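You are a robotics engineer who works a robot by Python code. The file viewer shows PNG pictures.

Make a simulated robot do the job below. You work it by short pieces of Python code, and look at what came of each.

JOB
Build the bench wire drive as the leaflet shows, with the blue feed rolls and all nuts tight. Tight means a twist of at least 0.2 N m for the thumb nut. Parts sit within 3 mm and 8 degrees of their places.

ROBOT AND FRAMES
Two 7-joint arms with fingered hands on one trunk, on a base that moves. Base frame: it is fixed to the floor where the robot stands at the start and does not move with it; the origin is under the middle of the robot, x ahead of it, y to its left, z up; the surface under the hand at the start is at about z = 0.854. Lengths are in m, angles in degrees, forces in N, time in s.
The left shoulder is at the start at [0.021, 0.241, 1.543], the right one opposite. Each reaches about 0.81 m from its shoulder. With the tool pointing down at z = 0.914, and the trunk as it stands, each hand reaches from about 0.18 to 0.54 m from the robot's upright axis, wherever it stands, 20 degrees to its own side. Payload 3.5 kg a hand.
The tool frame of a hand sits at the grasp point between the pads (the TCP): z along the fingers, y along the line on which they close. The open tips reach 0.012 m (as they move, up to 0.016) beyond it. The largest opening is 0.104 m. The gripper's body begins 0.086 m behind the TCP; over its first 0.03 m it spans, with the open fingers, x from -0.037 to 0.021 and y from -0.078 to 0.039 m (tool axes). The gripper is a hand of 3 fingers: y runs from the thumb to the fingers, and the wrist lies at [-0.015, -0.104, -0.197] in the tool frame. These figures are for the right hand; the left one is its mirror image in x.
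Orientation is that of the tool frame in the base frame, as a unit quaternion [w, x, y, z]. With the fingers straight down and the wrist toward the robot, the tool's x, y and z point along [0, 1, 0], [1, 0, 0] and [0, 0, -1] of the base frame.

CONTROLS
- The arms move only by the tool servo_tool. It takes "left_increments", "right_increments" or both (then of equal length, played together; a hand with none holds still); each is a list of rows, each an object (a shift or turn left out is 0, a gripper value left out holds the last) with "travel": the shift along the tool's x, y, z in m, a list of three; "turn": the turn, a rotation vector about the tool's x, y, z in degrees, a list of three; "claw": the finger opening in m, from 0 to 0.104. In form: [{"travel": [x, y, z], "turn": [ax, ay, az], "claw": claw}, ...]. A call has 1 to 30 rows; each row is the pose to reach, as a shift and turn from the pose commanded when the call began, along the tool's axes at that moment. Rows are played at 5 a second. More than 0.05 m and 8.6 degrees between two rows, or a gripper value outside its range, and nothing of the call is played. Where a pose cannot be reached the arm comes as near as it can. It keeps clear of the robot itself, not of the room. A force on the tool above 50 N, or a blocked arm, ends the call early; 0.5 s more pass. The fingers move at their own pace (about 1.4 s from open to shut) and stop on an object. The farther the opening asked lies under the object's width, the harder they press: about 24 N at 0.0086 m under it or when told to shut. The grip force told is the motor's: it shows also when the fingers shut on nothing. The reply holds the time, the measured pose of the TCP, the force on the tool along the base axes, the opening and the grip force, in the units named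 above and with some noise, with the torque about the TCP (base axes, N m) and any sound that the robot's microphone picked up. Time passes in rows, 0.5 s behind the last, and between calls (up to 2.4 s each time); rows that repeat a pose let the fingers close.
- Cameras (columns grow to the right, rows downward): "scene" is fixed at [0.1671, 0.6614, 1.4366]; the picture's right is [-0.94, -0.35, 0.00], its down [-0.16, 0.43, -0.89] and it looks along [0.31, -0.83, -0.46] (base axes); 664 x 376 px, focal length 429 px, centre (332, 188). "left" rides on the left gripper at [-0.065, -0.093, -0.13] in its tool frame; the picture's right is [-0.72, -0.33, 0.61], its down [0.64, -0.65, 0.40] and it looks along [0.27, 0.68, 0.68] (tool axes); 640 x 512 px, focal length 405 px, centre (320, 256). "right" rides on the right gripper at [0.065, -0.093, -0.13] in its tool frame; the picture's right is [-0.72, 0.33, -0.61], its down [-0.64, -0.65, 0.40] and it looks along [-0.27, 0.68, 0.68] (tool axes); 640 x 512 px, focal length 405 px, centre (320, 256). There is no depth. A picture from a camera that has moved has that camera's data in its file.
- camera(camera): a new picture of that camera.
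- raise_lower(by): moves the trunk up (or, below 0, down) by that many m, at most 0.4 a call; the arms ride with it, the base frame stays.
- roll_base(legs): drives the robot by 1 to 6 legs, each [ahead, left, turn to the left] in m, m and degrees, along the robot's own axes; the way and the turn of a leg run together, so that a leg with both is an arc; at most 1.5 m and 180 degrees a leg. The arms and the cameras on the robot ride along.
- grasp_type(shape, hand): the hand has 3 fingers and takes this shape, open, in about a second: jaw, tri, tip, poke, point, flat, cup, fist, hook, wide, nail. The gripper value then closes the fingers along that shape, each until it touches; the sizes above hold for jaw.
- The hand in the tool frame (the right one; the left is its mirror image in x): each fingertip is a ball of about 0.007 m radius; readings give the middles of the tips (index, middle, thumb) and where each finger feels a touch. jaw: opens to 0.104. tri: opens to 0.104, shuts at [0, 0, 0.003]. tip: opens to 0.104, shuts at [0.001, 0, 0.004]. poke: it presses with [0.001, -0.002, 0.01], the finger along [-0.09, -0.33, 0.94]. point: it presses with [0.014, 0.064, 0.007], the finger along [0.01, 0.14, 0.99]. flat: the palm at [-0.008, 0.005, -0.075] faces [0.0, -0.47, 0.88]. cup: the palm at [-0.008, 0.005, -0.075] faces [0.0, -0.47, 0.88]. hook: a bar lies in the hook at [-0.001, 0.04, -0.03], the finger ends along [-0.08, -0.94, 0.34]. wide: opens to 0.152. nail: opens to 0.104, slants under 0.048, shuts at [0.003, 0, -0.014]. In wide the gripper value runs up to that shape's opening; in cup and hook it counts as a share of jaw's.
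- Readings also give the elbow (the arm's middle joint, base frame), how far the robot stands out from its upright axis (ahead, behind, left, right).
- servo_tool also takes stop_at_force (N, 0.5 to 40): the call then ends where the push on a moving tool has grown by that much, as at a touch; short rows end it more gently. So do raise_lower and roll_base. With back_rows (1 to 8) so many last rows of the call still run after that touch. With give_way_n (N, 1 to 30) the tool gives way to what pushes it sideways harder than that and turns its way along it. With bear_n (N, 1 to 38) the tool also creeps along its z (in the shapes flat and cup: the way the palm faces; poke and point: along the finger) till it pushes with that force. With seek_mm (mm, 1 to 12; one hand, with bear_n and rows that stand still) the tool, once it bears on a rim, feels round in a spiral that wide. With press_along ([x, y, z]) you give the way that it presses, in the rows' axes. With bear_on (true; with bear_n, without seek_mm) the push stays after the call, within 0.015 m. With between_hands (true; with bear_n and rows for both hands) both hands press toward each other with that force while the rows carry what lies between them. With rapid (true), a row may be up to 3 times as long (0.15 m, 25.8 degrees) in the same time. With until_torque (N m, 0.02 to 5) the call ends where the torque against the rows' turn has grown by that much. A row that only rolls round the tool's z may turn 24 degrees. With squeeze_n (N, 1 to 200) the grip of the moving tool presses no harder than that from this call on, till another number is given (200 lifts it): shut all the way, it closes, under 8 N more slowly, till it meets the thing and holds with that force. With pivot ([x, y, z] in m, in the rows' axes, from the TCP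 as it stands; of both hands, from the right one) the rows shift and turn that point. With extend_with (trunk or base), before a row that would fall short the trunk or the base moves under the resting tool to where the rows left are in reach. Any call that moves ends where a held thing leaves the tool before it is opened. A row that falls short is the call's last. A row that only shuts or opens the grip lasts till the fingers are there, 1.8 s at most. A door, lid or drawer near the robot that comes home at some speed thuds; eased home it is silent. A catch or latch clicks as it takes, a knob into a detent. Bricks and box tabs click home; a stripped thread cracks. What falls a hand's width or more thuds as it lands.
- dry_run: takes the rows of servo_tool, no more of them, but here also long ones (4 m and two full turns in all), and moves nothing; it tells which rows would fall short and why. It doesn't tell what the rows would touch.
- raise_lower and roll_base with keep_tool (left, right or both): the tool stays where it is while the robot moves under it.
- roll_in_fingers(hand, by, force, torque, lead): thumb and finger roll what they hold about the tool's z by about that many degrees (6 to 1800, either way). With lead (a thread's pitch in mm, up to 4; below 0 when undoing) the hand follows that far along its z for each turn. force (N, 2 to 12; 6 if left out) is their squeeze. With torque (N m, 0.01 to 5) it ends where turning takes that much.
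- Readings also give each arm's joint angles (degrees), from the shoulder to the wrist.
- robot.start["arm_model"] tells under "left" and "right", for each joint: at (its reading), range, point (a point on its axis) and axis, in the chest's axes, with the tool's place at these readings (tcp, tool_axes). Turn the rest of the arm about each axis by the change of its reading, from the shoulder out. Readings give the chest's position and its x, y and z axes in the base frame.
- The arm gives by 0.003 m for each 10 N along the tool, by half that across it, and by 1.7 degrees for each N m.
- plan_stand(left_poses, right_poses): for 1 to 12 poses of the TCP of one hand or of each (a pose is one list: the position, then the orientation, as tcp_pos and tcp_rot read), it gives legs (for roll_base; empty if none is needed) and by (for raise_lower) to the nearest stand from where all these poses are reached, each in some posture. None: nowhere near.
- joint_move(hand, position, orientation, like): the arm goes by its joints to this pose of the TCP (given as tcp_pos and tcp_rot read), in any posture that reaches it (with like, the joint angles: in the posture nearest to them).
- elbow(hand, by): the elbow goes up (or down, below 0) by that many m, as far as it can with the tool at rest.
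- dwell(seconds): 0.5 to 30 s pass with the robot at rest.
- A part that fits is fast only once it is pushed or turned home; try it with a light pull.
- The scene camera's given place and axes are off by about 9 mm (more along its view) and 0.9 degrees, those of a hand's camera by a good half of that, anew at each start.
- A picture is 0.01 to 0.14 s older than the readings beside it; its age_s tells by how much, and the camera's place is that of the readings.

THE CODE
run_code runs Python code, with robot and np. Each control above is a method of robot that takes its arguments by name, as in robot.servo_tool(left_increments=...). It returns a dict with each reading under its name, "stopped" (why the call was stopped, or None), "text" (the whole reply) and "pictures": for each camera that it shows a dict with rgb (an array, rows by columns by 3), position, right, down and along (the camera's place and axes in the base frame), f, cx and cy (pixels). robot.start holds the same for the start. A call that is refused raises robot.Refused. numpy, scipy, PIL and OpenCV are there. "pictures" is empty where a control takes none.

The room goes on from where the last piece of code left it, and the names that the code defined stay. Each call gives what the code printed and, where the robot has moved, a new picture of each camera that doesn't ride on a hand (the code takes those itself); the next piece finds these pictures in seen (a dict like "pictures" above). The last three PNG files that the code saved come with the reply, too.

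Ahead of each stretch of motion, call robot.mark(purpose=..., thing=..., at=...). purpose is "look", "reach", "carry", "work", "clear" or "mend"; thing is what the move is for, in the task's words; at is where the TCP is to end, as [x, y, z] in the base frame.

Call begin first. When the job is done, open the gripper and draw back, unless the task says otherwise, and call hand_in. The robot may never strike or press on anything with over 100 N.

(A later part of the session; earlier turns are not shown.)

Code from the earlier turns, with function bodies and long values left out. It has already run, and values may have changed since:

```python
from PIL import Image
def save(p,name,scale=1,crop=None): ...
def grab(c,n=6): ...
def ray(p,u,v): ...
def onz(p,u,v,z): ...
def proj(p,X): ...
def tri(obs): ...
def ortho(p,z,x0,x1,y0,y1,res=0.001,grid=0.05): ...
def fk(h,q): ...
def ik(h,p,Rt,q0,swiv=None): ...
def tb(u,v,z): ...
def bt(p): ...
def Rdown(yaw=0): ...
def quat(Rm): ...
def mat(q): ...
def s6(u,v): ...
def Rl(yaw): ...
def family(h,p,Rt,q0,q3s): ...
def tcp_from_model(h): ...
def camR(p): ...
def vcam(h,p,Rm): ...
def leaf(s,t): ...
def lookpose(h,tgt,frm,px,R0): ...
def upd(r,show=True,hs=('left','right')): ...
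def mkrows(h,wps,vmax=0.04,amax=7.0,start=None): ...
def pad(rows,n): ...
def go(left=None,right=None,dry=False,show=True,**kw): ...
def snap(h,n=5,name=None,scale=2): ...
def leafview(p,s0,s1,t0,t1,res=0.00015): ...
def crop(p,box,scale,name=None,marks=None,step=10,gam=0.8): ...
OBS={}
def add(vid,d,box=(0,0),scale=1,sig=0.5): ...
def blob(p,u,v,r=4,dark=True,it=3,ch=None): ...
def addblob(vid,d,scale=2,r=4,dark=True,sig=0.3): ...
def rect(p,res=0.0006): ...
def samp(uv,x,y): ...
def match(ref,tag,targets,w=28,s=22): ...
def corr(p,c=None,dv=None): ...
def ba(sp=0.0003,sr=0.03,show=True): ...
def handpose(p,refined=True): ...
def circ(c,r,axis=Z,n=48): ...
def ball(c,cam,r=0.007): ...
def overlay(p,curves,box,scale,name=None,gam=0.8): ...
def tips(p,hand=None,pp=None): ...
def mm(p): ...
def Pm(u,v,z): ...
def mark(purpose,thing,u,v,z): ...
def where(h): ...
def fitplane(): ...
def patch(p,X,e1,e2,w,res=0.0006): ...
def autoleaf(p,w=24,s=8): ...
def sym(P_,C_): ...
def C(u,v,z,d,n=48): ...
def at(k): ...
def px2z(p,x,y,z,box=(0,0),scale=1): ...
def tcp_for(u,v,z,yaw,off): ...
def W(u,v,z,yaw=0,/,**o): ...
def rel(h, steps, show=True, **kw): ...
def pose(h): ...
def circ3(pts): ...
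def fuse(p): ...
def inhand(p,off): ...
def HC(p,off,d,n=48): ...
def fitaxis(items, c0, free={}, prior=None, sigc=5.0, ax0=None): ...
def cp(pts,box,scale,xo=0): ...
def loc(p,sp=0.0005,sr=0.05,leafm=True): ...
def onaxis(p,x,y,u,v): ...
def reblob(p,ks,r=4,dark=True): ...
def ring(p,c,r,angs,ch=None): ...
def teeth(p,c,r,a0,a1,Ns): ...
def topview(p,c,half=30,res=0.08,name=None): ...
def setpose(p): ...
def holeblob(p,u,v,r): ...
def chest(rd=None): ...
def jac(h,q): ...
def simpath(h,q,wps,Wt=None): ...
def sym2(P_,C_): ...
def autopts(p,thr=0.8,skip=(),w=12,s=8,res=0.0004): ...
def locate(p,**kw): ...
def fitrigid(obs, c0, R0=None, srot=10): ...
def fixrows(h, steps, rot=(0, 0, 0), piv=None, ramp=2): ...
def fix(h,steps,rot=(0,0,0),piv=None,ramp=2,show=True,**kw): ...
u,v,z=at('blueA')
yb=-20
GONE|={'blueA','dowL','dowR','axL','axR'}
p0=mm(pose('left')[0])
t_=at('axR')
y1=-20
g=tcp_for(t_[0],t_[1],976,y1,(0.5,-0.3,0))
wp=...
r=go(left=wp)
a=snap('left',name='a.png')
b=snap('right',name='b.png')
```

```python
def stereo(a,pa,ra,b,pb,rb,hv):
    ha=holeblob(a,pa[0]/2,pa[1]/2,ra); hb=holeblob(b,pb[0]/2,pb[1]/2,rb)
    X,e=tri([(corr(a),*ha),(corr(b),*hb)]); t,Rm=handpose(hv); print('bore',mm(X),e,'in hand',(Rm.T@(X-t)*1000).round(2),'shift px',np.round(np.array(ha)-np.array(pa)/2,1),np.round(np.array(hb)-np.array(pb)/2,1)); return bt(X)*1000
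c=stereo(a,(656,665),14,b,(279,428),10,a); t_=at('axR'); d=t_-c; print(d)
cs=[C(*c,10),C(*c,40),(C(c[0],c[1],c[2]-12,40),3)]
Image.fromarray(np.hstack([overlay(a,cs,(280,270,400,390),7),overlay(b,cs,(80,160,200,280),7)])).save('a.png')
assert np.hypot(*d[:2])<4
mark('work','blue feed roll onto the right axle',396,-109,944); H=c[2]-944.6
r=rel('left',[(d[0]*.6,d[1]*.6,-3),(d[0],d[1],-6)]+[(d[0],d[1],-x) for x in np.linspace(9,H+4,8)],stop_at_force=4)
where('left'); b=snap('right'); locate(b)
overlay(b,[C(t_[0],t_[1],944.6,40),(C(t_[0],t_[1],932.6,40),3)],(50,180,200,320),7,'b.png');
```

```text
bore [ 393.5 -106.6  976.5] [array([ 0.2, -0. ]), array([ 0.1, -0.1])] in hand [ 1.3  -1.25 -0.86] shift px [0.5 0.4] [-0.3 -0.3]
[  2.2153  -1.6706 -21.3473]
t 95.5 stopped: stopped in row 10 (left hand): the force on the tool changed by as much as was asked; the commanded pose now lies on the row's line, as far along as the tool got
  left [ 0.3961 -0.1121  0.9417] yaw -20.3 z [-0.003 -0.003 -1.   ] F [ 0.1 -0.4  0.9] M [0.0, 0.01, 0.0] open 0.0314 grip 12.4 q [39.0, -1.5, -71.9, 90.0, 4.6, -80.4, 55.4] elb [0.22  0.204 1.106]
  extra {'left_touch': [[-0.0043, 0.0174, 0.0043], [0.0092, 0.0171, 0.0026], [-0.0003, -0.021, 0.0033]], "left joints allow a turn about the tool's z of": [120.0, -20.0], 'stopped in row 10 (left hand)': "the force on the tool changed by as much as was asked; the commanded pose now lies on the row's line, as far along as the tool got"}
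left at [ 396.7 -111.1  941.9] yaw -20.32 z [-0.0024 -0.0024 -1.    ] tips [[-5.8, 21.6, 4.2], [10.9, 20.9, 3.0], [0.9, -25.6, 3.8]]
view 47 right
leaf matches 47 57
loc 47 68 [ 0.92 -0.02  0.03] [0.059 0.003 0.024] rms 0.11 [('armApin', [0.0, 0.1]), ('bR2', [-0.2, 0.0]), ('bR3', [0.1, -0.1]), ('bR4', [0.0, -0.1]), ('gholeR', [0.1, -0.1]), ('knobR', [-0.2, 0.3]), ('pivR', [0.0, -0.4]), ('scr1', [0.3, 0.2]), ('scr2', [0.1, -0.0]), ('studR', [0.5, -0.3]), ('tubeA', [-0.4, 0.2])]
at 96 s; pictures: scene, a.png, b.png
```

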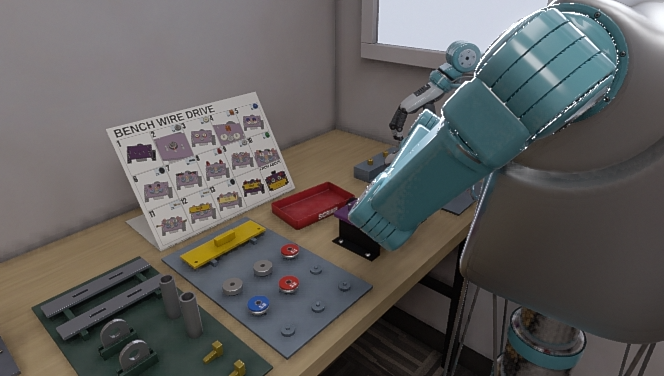

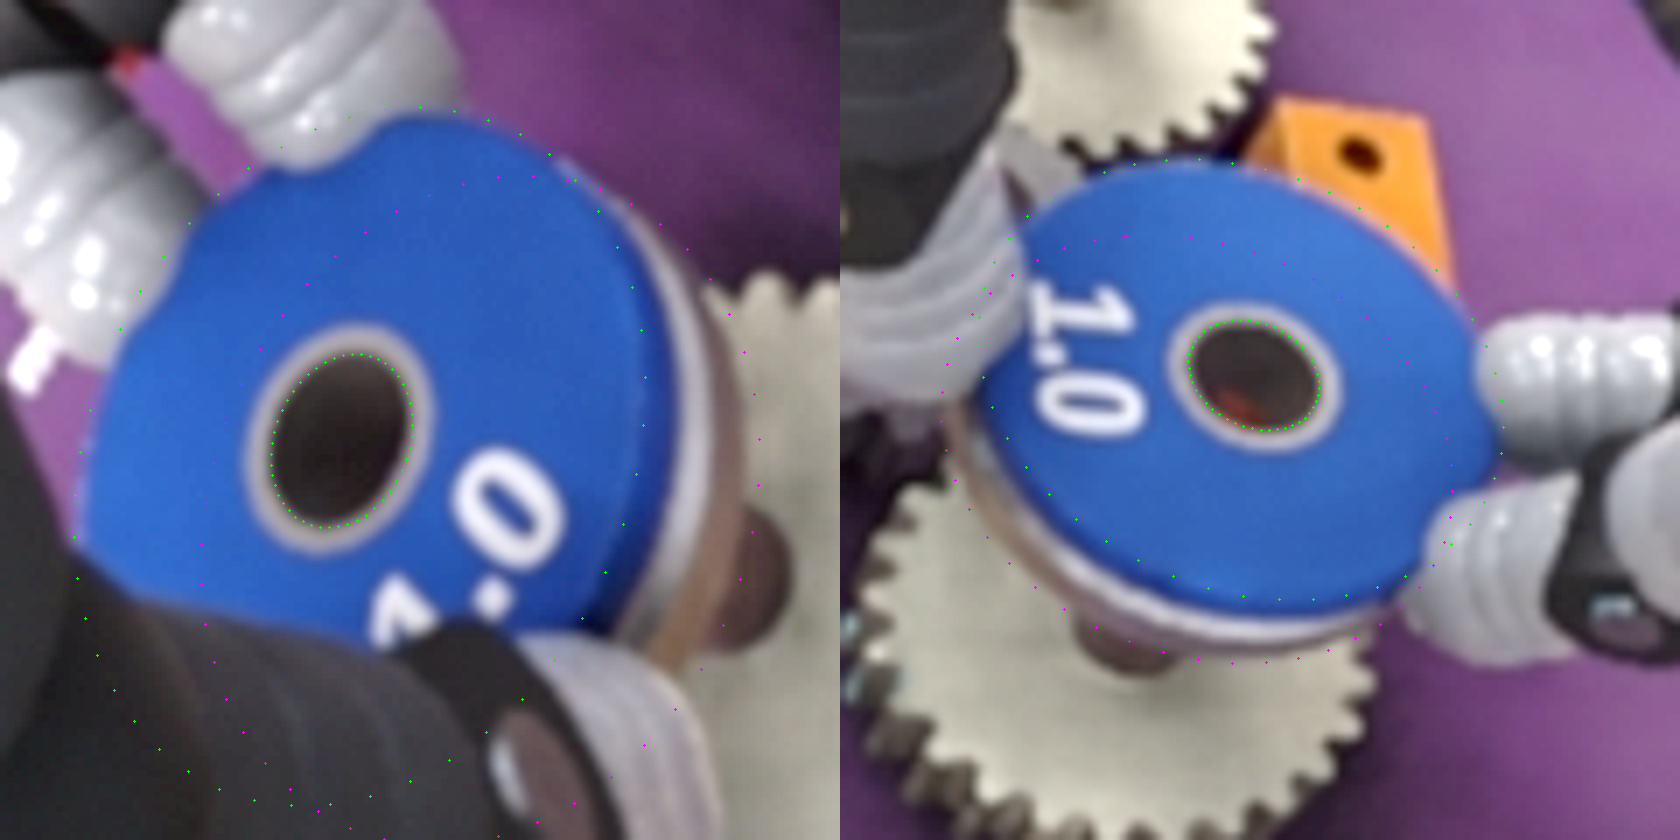

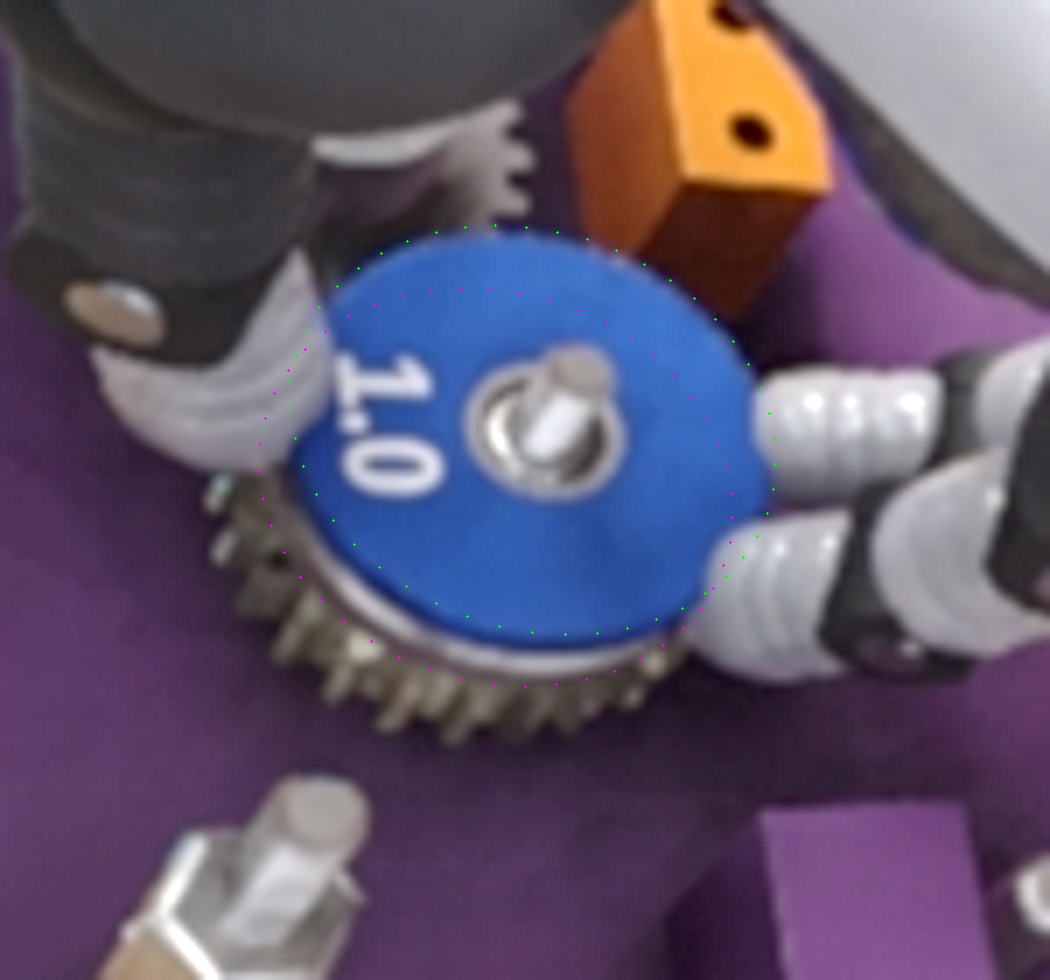

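```python
mark('clear','blue feed roll',396,-110,1005)
r=rel('left',[(0,0,0.5,0.048),(0,0,2.5),(0,0,12),(0,0,35)],show=False)
u,v,z=at('blueB'); yb=-8; g=tcp_for(u,v,878.5,yb,(1.3,0,0))
mark('reach','second blue feed roll',*g)
r=go(left=[W(398,-95,1005,-20,claw=0.056),W(410,40,1010,-15),W(422,230,970,yb),W(g[0],g[1],925,yb,v=0.03),W(g[0],g[1],903,yb,v=0.008)])
where('left'); a=snap('left',name='a.png'); locate(a); setpose(a); print(mm(pose('left')[0]))
assert (a['id'],'blueB') in OBS
r=go(left=[W(g[0],g[1],890,yb,v=0.008),W(*g,yb,v=0.006),W(*g,yb,n=1),W(*g,yb,claw=0.0,n=3)],squeeze_n=12)
where('left'); print(g,circ3(r['left_touch'])); GONE.add('blueB')
assert len(r['left_touch'])==3 and 0.026<r['left_opening']<0.04
p0=mm(pose('left')[0]); t_=at('axL'); y1=-8; g=tcp_for(t_[0],t_[1],976,y1,(1.3,-1.2,0))
mark('carry','second blue feed roll onto the left axle',g[0],g[1],943)
wp=[W(p0[0],p0[1],895,yb,v=0.008),W(424,275,950,yb),W(418,90,1005,yb),W(405,0,1005,y1),W(g[0],g[1],992,y1,v=0.03),W(*g,y1,v=0.008)]
r=go(left=wp); where('left'); print(g,circ3(r['left_touch']))
a=snap('left',name='b.png'); b=snap('right',name='c.png'); locate(a); locate(b)
```

```text
t 101.4 stopped: None
  left [0.4279 0.3109 0.9039] yaw -8.0 z [ 0.  0. -1.] F [-0.5  1.   0. ] M [0.01, 0.0, -0.05] open 0.0561 grip 0.0 q [21.2, 60.7, -49.6, 107.7, 27.0, -45.4, 46.1] elb [0.108 0.49  1.192]
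  extra {"left joints allow a turn about the tool's z of": [30.0, -210.0]}
left at [427.1 311.1 904.4] yaw -8.05 z [ 0.0011 -0.0009 -1.    ] tips [[-5.7, 35.3, 4.2], [11.2, 35.5, 3.9], [0.3, -36.3, 3.2]]
view 48 left
leaf matches 48 7
loc 48 10 [ 0.53  0.04 -0.4 ] [ 0.04  -0.059 -0.014] rms 0.13 [('blueB', [0.2, -0.1]), ('redA', [-0.1, 0.1]), ('redB', [0.0, 0.1])]
[426.8 310.8 904.5]
t 104.3 stopped: None
  left [0.4244 0.3123 0.8779] yaw -8.0 z [-0.003  0.005 -1.   ] F [-0.  -0.9  0. ] M [-0.03, 0.01, 0.03] open 0.0328 grip 11.7 q [20.0, 58.0, -50.4, 103.4, 24.7, -43.1, 45.6] elb [0.108 0.483 1.177]
  extra {'left_mean force': [0.04, 0.09, 0.06], 'left_touch': [[-0.0054, 0.0185, 0.0037], [0.0081, 0.0177, 0.003], [-0.002, -0.019, 0.0029]], 'right_mean force': [-0.16, 0.22, 0.09], "left joints allow a turn about the tool's z of": [20.0, -200.0]}
left at [425.2 312.1 878.3] yaw -7.91 z [-0.0034  0.0044 -1.    ] tips [[-5.5, 23.5, 4.2], [10.9, 22.2, 3.4], [-0.9, -25.1, 2.6]]
[426.7 310.8 878.5] (array([0.28, 0.11]), np.float64(19.25))
t 108.2 stopped: None
  left [ 0.3984 -0.0397  0.9754] yaw -7.7 z [ 0.003  0.    -1.   ] F [ 0.7 -0.1 -1.2] M [0.01, 0.02, 0.03] open 0.0328 grip 12.2 q [38.4, 6.9, -68.3, 104.9, 3.4, -93.7, 62.6] elb [0.222 0.251 1.103]
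  extra {'left_touch': [[-0.0055, 0.02, 0.0046], [0.0085, 0.0175, 0.0027], [-0.0002, -0.019, 0.0023]], "left joints allow a turn about the tool's z of": [180.0, -40.0]}
left at [398.5 -39.8 976.1] yaw -7.85 z [ 0.0022  0.0004 -1.    ] tips [[-5.5, 23.5, 4.2], [10.9, 22.2, 3.4], [-0.9, -25.1, 2.6]]
[397.7 -37.7 976. ] (array([-1.73,  0.65]), np.float64(19.71))
view 49 left
view 50 right
leaf matches 49 23
loc 49 32 [-0.34  0.01  0.78] [0.021 0.017 0.043] rms 0.43 [('bL4', [0.3, 3.3]), ('bR1', [0.2, 0.2]), ('bR3', [-0.3, 0.2]), ('bR4', [0.1, -0.1]), ('gholeL', [0.0, -0.1]), ('grayA', [-0.1, -0.1]), ('knobR', [0.2, -0.2]), ('pivR', [-0.1, -0.2]), ('redA', [-0.2, -0.1])]
leaf matches 50 57
loc 50 73 [0.95 0.18 0.12] [0.077 0.009 0.013] rms 0.11 [('armApin', [-0.0, 0.1]), ('bL1', [-0.5, 0.1]), ('bL2', [0.1, 0.3]), ('bL3', [0.2, -0.2]), ('bR1', [-0.1, -0.2]), ('bR2', [-0.1, 0.2]), ('bR3', [0.2, 0.1]), ('bR4', [-0.1, -0.3]), ('gholeR', [-0.0, -0.0]), ('knobR', [-0.0, -0.1]), ('pivR', [0.2, -0.1]), ('redA', [0.1, -0.1]), ('scr1', [0.1, 0.1]), ('scr2', [0.0, -0.1]), ('studR', [0.3, -0.2]), ('tubeA', [-0.2, 0.0])]
at 108 s; pictures: scene, a.png, b.png, c.png
```

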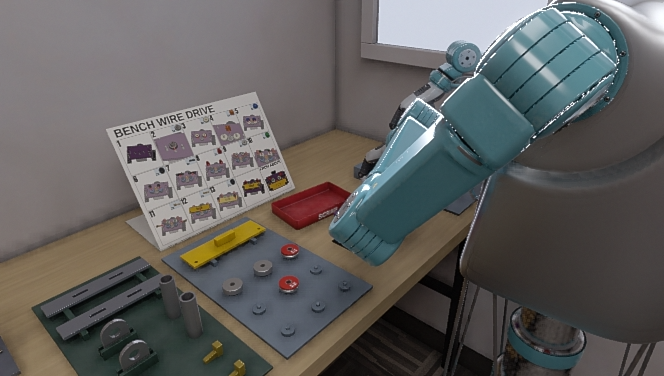

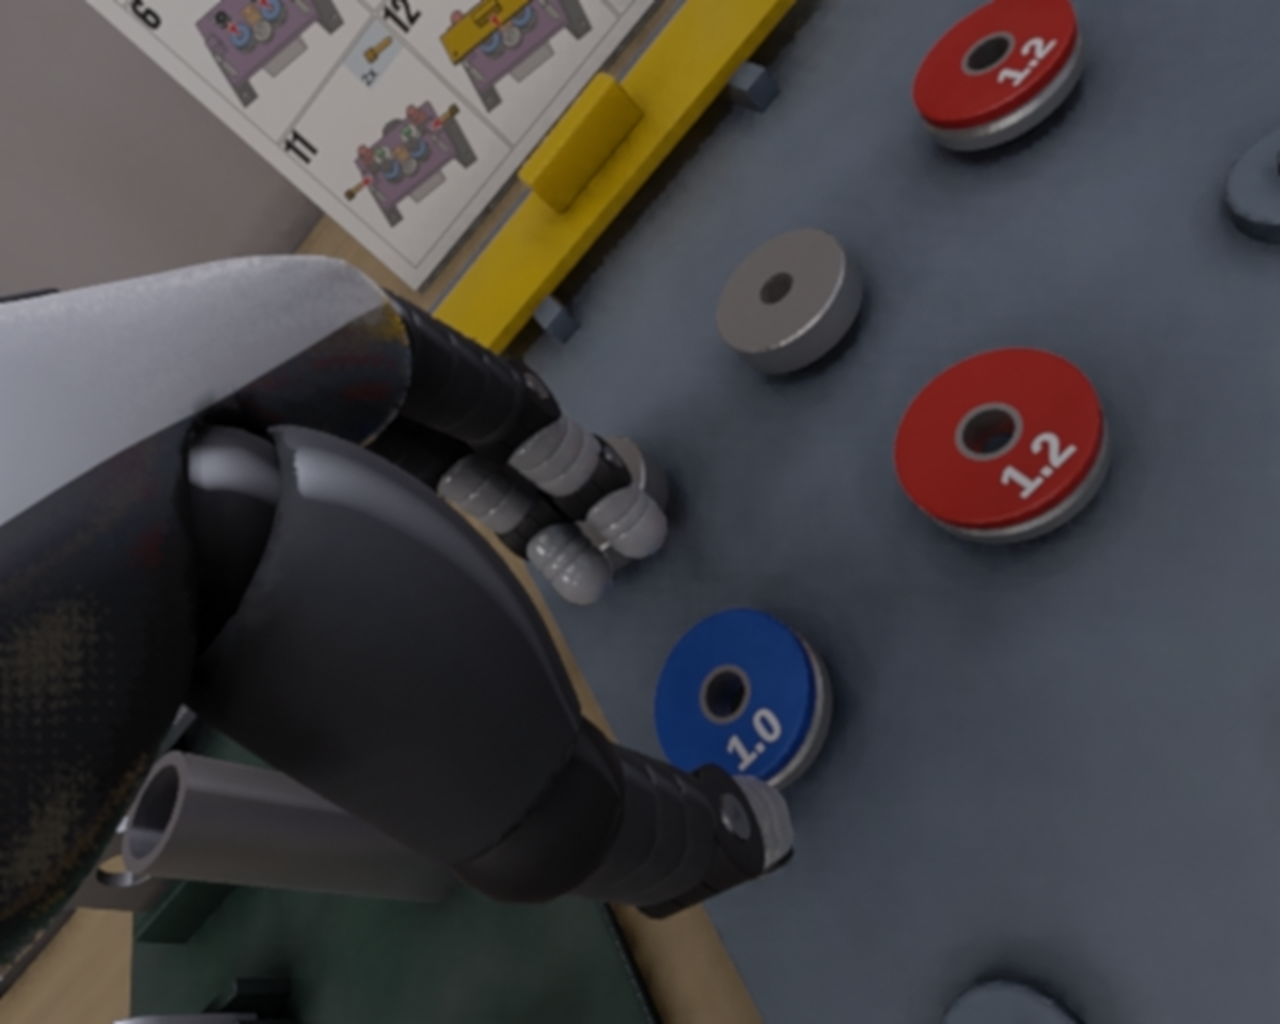

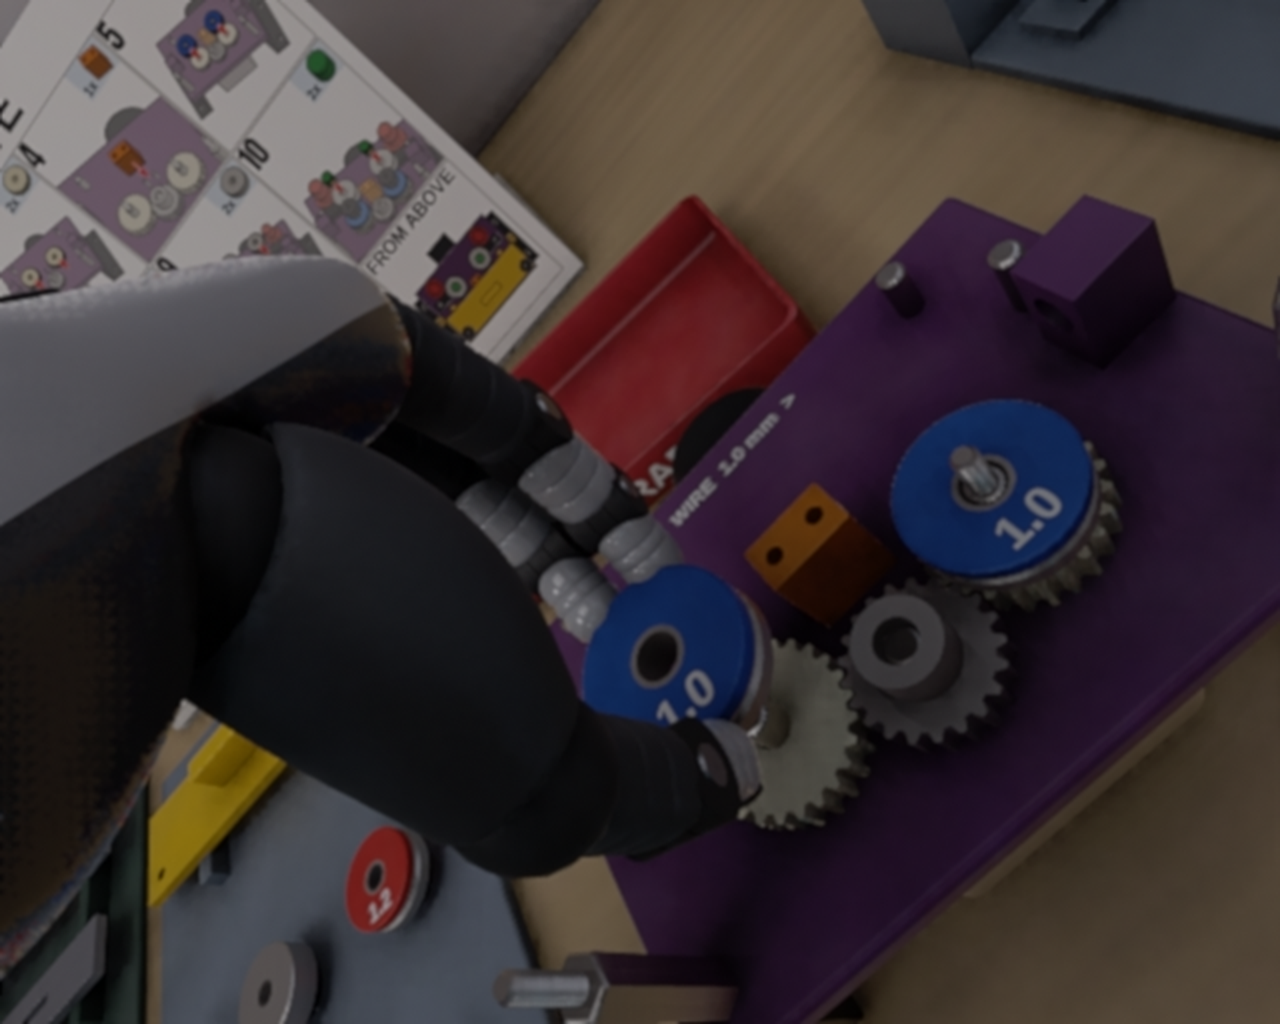

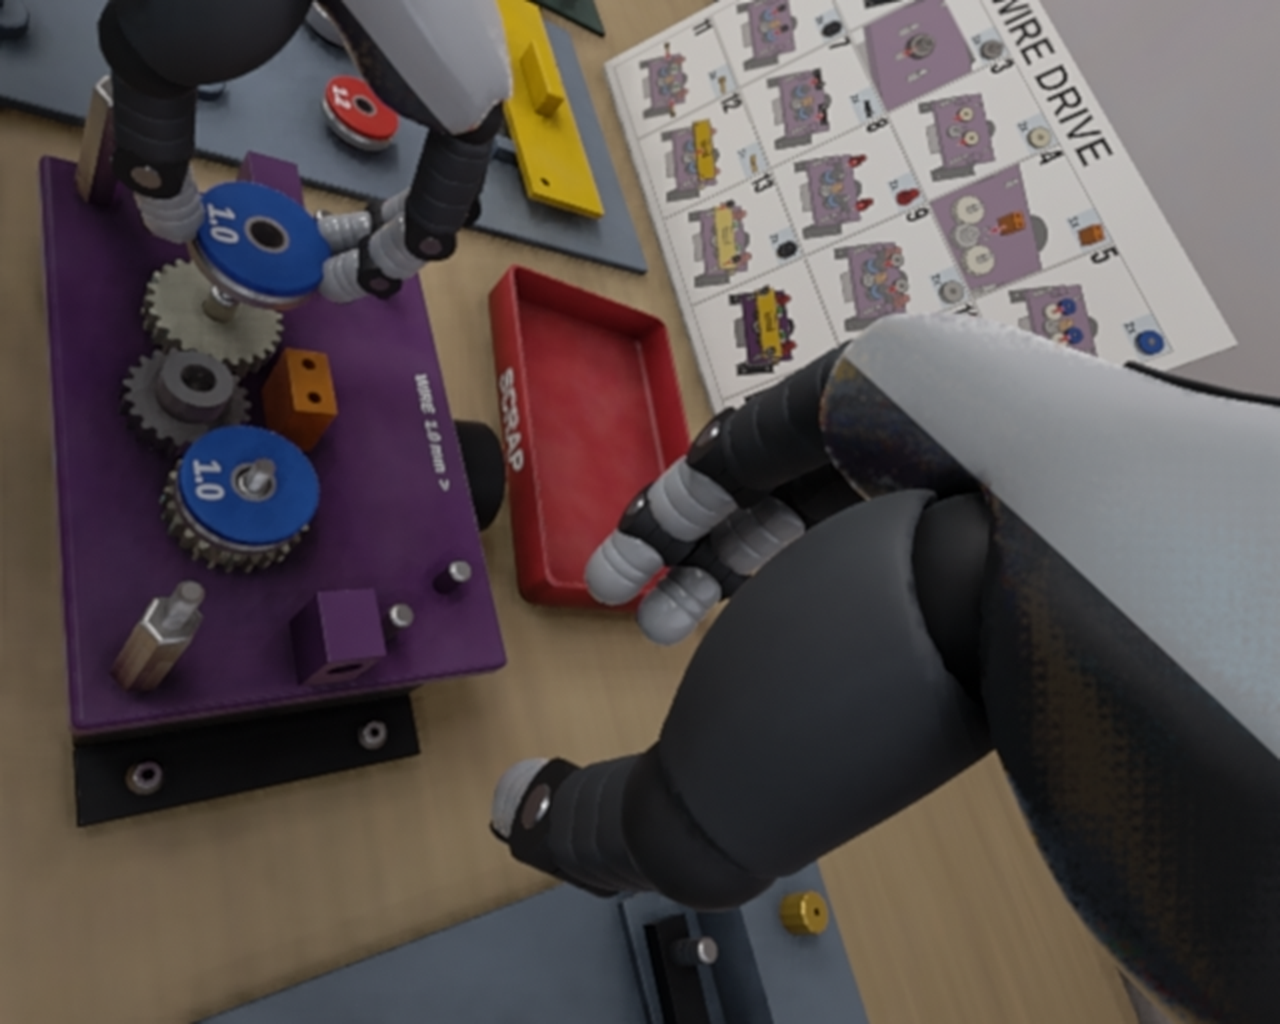

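```python
c=stereo(a,(656,657),14,b,(267,235),10,a); t_=at('axL'); d=t_-c; print(d)
assert np.hypot(*d[:2])<5
mark('work','second blue feed roll onto the left axle',397,-37,943); H=c[2]-943.5
r=rel('left',[(d[0]*.6,d[1]*.6,-3),(d[0],d[1],-6)]+[(d[0],d[1],-x) for x in np.linspace(9,H+4,8)],stop_at_force=4)
where('left'); b=snap('right'); locate(b)
overlay(b,[C(t_[0],t_[1],943.5,40),(C(t_[0],t_[1],932.6,40),3)],(40,90,190,230),7,'b.png');
```

```text
bore [399.4 -39.2 977.1] [array([-0.2, -0.1]), array([-0.1,  0.1])] in hand [ 0.34  0.18 -1.3 ] shift px [ 0.7 -0.1] [-0. -0.]
[ -2.7178   2.893  -21.9385]
t 110.5 stopped: stopped in row 9 (left hand): the force on the tool changed by as much as was asked; the commanded pose now lies on the row's line, as far along as the tool got
  left [ 0.3971 -0.0358  0.9533] yaw -7.7 z [ 0.002 -0.001 -1.   ] F [ 0.7 -0.2  0.5] M [0.03, 0.02, 0.01] open 0.0329 grip 12.0 q [36.3, 7.9, -69.1, 103.0, 1.7, -90.1, 63.2] elb [0.215 0.253 1.098]
  extra {'left_touch': [[-0.0051, 0.0184, 0.0034], [0.0106, 0.0179, 0.0033], [0.0, -0.019, 0.0025]], "left joints allow a turn about the tool's z of": [170.0, -40.0], 'stopped in row 9 (left hand)': "the force on the tool changed by as much as was asked; the commanded pose now lies on the row's line, as far along as the tool got"}
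left at [397.2 -35.5 953.5] yaw -7.84 z [ 0.0018 -0.001  -1.    ] tips [[-5.5, 23.5, 4.2], [10.9, 22.2, 3.4], [1.3, -24.8, 2.6]]
view 51 right
leaf matches 51 57
loc 51 74 [1.03 0.15 0.19] [ 0.067 -0.001  0.019] rms 0.12 [('armApin', [-0.1, 0.1]), ('bL1', [-0.3, 0.3]), ('bL2', [0.0, 0.3]), ('bL3', [0.2, -0.6]), ('bL4', [-0.0, 0.1]), ('bR1', [-0.1, -0.2]), ('bR2', [0.1, -0.3]), ('bR3', [0.2, 0.2]), ('bR4', [-0.0, -0.2]), ('gholeR', [0.1, -0.1]), ('knobR', [-0.2, 0.0]), ('pivL', [0.2, -0.1]), ('pivR', [0.2, -0.0]), ('scr1', [0.1, 0.2]), ('scr2', [-0.0, -0.0]), ('studR', [0.1, -0.3]), ('tubeA', [-0.5, 0.2])]
at 110 s; pictures: scene, b.png
```

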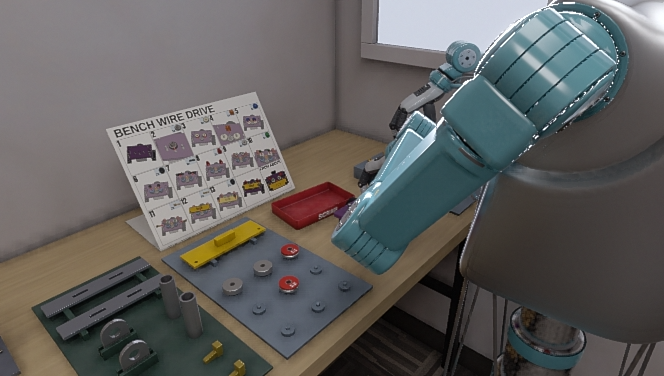

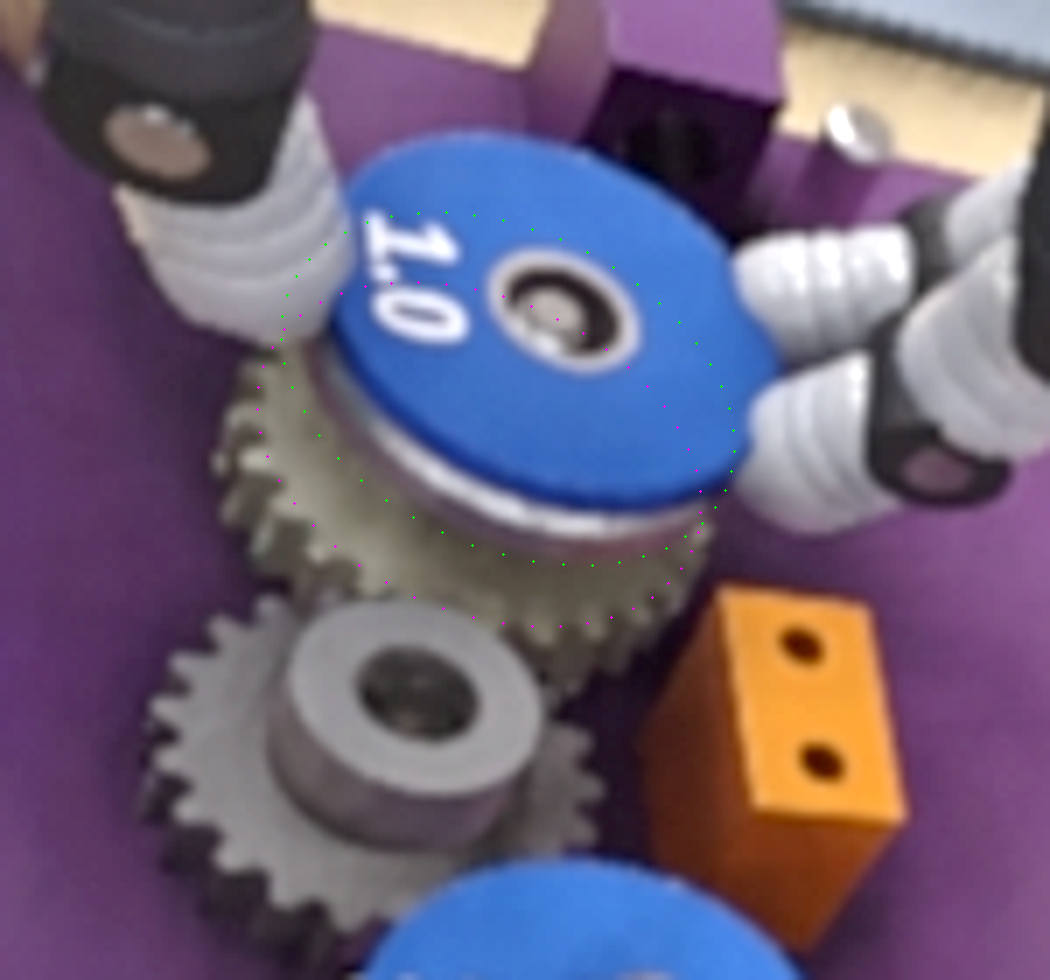

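```python
a=snap('left'); locate(a)
crop(a,(280,270,400,390),7,'a.png')
c=stereo(a,(656,657),20,b,(2*(40+563/7),2*(90+311/7)),10,a)
```

```text
view 52 left
leaf matches 52 26
loc 52 36 [ 0.05 -0.08  0.22] [0.074 0.036 0.062] rms 0.94 [('bL3', [0.9, 4.1]), ('bL4', [-0.9, 6.5]), ('bR1', [0.2, -0.1]), ('bR3', [-0.4, 0.1]), ('bR4', [0.7, 0.4]), ('gholeL', [-0.1, -0.2]), ('grayA', [-0.1, -0.3]), ('knobR', [-0.0, -0.7]), ('pivR', [-0.4, -0.2]), ('redA', [0.1, -0.0])]
bore [398.9 -34.5 954.5] [array([-0.1, -0. ]), array([-0.,  0.])] in hand [ 1.39  1.27 -1.1 ] shift px [-1.9 -0.6] [ 1.3 -0.6]
at 110 s; pictures: a.png
```

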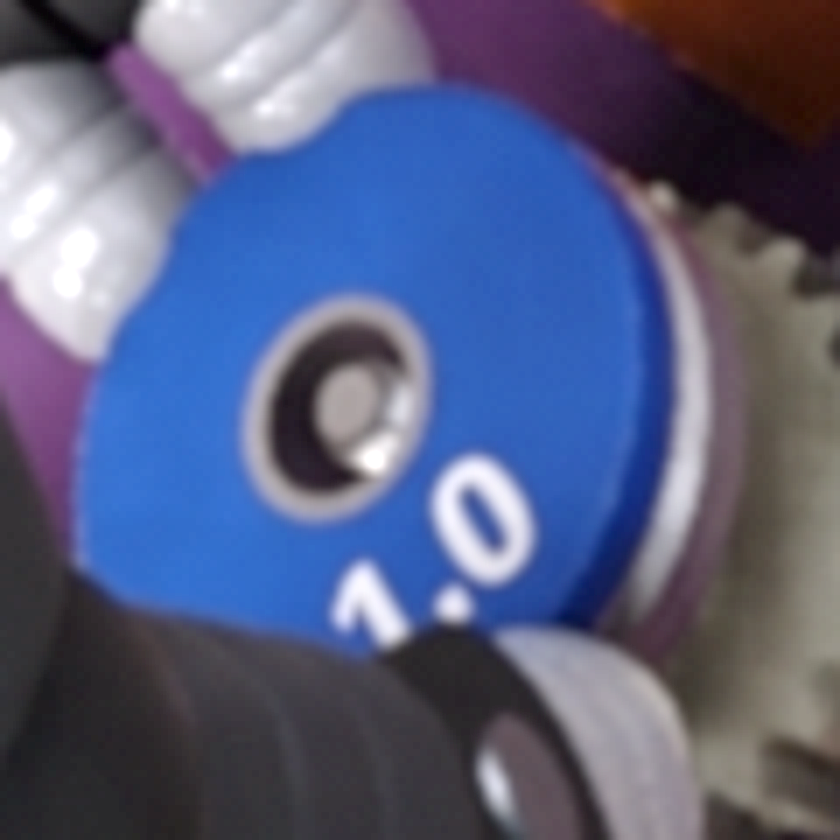

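```python
def tri2(a,pa,ba_,sa,b,pb,bb,sb):
    X,e=tri([(corr(a),*cp([pa],ba_,sa)[0]),(corr(b),*cp([pb],bb,sb)[0])]); return bt(X)*1000
c=tri2(a,(337,408),(280,270),7,b,(563,311),(40,90),7); s_=tri2(a,(345,400),(280,270),7,b,(553,310),(40,90),7); print(c,s_,at('axL'))
d=(s_+at('axL'))/2-c; print(d)
r=rel('left',[(d[0],d[1],0.3),(d[0],d[1],0.3)]+[(d[0],d[1],-x) for x in [2,4,6,9,12,15]],stop_at_force=5)
where('left'); b=snap('right'); locate(b)
overlay(b,[C(t_[0],t_[1],943.5,40),(C(t_[0],t_[1],932.6,40),3)],(40,90,190,230),7,'b.png');
```

```text
[398.0427 -35.1956 954.4237] [396.6511 -36.5238 956.0215] [396.7067 -36.2686 955.1281]
[-1.3637 -1.2006  1.1511]
t 112.8 stopped: stopped in row 8 (left hand): the force on the tool changed by as much as was asked; the commanded pose now lies on the row's line, as far along as the tool got
  left [ 0.395  -0.0383  0.9425] yaw -7.7 z [ 0.004 -0.001 -1.   ] F [ 0.  -0.4  0.8] M [-0.01, 0.0, -0.04] open 0.0329 grip 12.1 q [35.4, 7.8, -69.7, 101.5, 0.5, -88.3, 63.6] elb [0.209 0.256 1.096]
  extra {'left_touch': [[-0.0051, 0.0193, 0.0041], [0.0095, 0.0182, 0.0032], [0.0006, -0.0188, 0.0033]], "left joints allow a turn about the tool's z of": [170.0, -40.0], 'stopped in row 8 (left hand)': "the force on the tool changed by as much as was asked; the commanded pose now lies on the row's line, as far along as the tool got"}
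left at [395.4 -37.4 943.3] yaw -7.80 z [ 0.0038 -0.0006 -1.    ] tips [[-5.5, 23.5, 4.2], [10.9, 22.2, 3.4], [1.3, -24.8, 2.6]]
view 53 right
leaf matches 53 57
loc 53 73 [1.06 0.02 0.05] [ 0.065 -0.008  0.018] rms 0.14 [('armApin', [-0.0, 0.1]), ('bL1', [-0.8, 0.2]), ('bL3', [0.1, -0.6]), ('bL4', [0.1, 0.2]), ('bR1', [-0.2, -0.2]), ('bR2', [0.1, -0.5]), ('bR3', [0.2, 0.2]), ('bR4', [0.1, -0.2]), ('gholeR', [0.2, -0.1]), ('knobR', [-0.3, 0.0]), ('pivL', [0.2, -0.0]), ('pivR', [0.1, 0.1]), ('scr1', [0.1, 0.1]), ('scr2', [-0.1, 0.0]), ('studR', [0.2, -0.3]), ('tubeA', [-0.5, 0.2])]
at 113 s; pictures: scene, b.png
```

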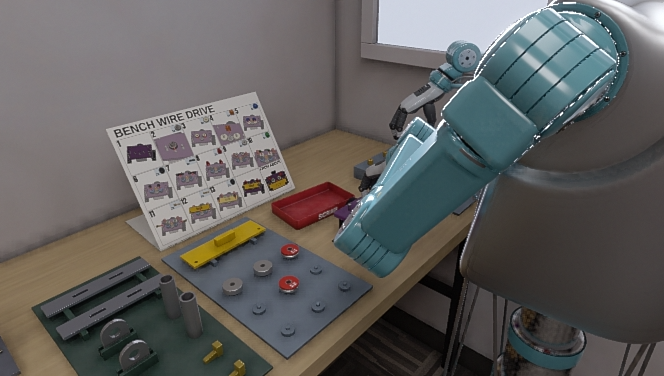

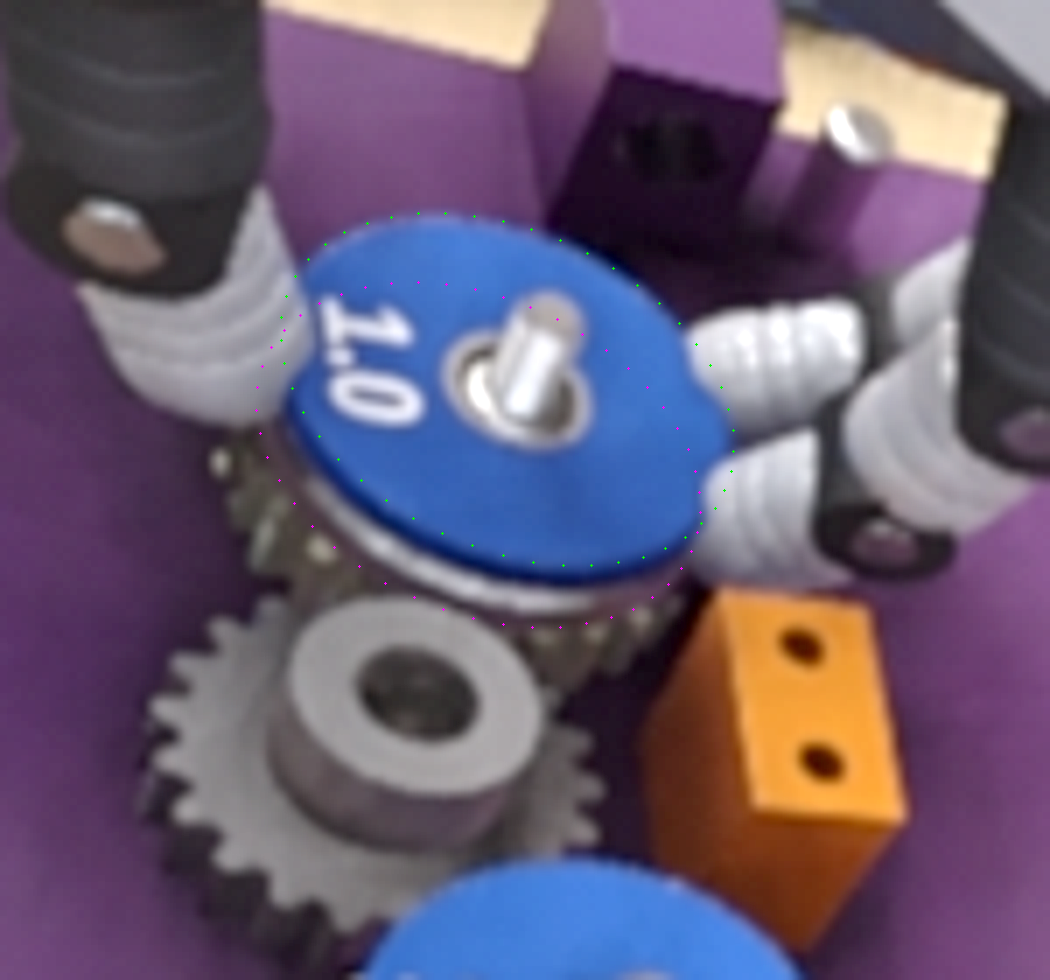

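```python
mark('clear','second blue feed roll',420,75,1040)
r=rel('left',[(0,0.5,0.5,0.046),(0,0.5,2.5),(0,0.5,12),(0,0.5,35)],show=False)
u,v,z=at('nut2'); yn=0
mark('reach','thumb nut',u,v,879)
upd(robot.grasp_type(shape='tip',hand='right'),hs=['right']); where('right')
r=go(left=[W(400,-30,1010,-14,claw=0.056),W(420,75,1040,-48,v=0.03)],right=[W(420,-265,990,15,claw=0.044),W(u,v,925,yn,v=0.03),W(u,v,908,yn,v=0.008)])
where('right'); a=snap('left',name='a.png'); b=snap('right'); locate(a); locate(b)
overlay(b,[C(u,v,z,28),C(u,v,z,6),(C(u,v,z-14,28),2),(C(u,v,860.4,18),3)]+[(ball(x,corr(b)),1) for x in tips(b)],(170,230,400,460),5,'b.png',gam=0.6);
```

```text
t 115.9 stopped: None
  right [ 0.4216 -0.2048  1.0488] yaw 44.8 z [-0.001  0.004 -1.   ] F [ 0.3  0.  -0.3] M [0.02, -0.01, -0.01] open 0.0964 grip 0.0 q [25.7, 44.4, -24.2, 119.7, 57.7, -77.0, -3.5] elb [ 0.15  -0.444  1.146]
right at [ 421.7 -204.5 1048. ] yaw 44.90 z [-0.0019  0.0045 -1.    ] tips [[0.5, 58.4, 1.5], [-8.9, -4.0, -44.3], [-0.7, -59.3, 1.4]]
t 118.6 stopped: None
  left [0.421  0.0737 1.04  ] yaw -48.1 z [-0.002 -0.004 -1.   ] F [-0.2  0.5  0.1] M [0.01, -0.02, 0.02] open 0.0546 grip 0.0 q [45.8, 35.4, -55.1, 117.2, 47.4, -72.6, 16.8] elb [0.227 0.395 1.163]
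  right [ 0.4202 -0.2906  0.9072] yaw -0.0 z [-0.002  0.004 -1.   ] F [0.4 0.  0.1] M [-0.01, 0.02, 0.03] open 0.0439 grip 0.0 q [2.0, 37.5, -17.7, 111.6, 18.2, -63.6, 29.9] elb [ 0.059 -0.415  1.097]
  extra {"left joints allow a turn about the tool's z of": [190.0, -70.0], "right joints allow a turn about the tool's z of": [120.0, -200.0]}
right at [ 420.6 -290.6  907.4] yaw 0.05 z [-0.0012  0.0037 -1.    ] tips [[0.2, 28.0, 4.0], [-8.7, -4.2, -47.0], [-0.5, -30.1, 3.0]]
view 54 left
view 55 right
leaf matches 54 6
loc 54 27 [ 0.95  0.25 -0.05] [-0.025  0.023  0.085] rms 0.35 [('armApin', [-0.1, 0.1]), ('bL1', [0.0, -0.1]), ('bL2', [0.1, -0.2]), ('bL3', [-0.1, 0.2]), ('bL4', [-0.1, -0.2]), ('bR1', [0.1, -0.0]), ('bR2', [0.1, 0.5]), ('bR4', [-0.1, -0.7]), ('knobL', [-0.6, 0.5]), ('knobR', [0.1, 0.0]), ('nut1', [0.0, 0.2]), ('pivL', [0.0, -0.1]), ('pivR', [0.1, -0.0]), ('redA', [-0.1, -0.3]), ('studL', [0.4, 0.2]), ('scr3', [0.2, 0.1]), ('scr4', [0.0, 0.2]), ('armAhole', [-0.0, 0.1]), ('tubeA', [-0.1, 0.0]), ('blk2', [-0.2, -2.2]), ('tubeB', [0.1, -0.1])]
leaf matches 55 0
loc 55 3 [ 1.34 -1.25  0.01] [ 0.021  0.008 -0.004] rms 0.52 [('scr2', [-1.2, -0.1]), ('nut2', [0.3, -0.1]), ('nut4', [-0.1, 0.0])]
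at 119 s; pictures: scene, a.png, b.png
```

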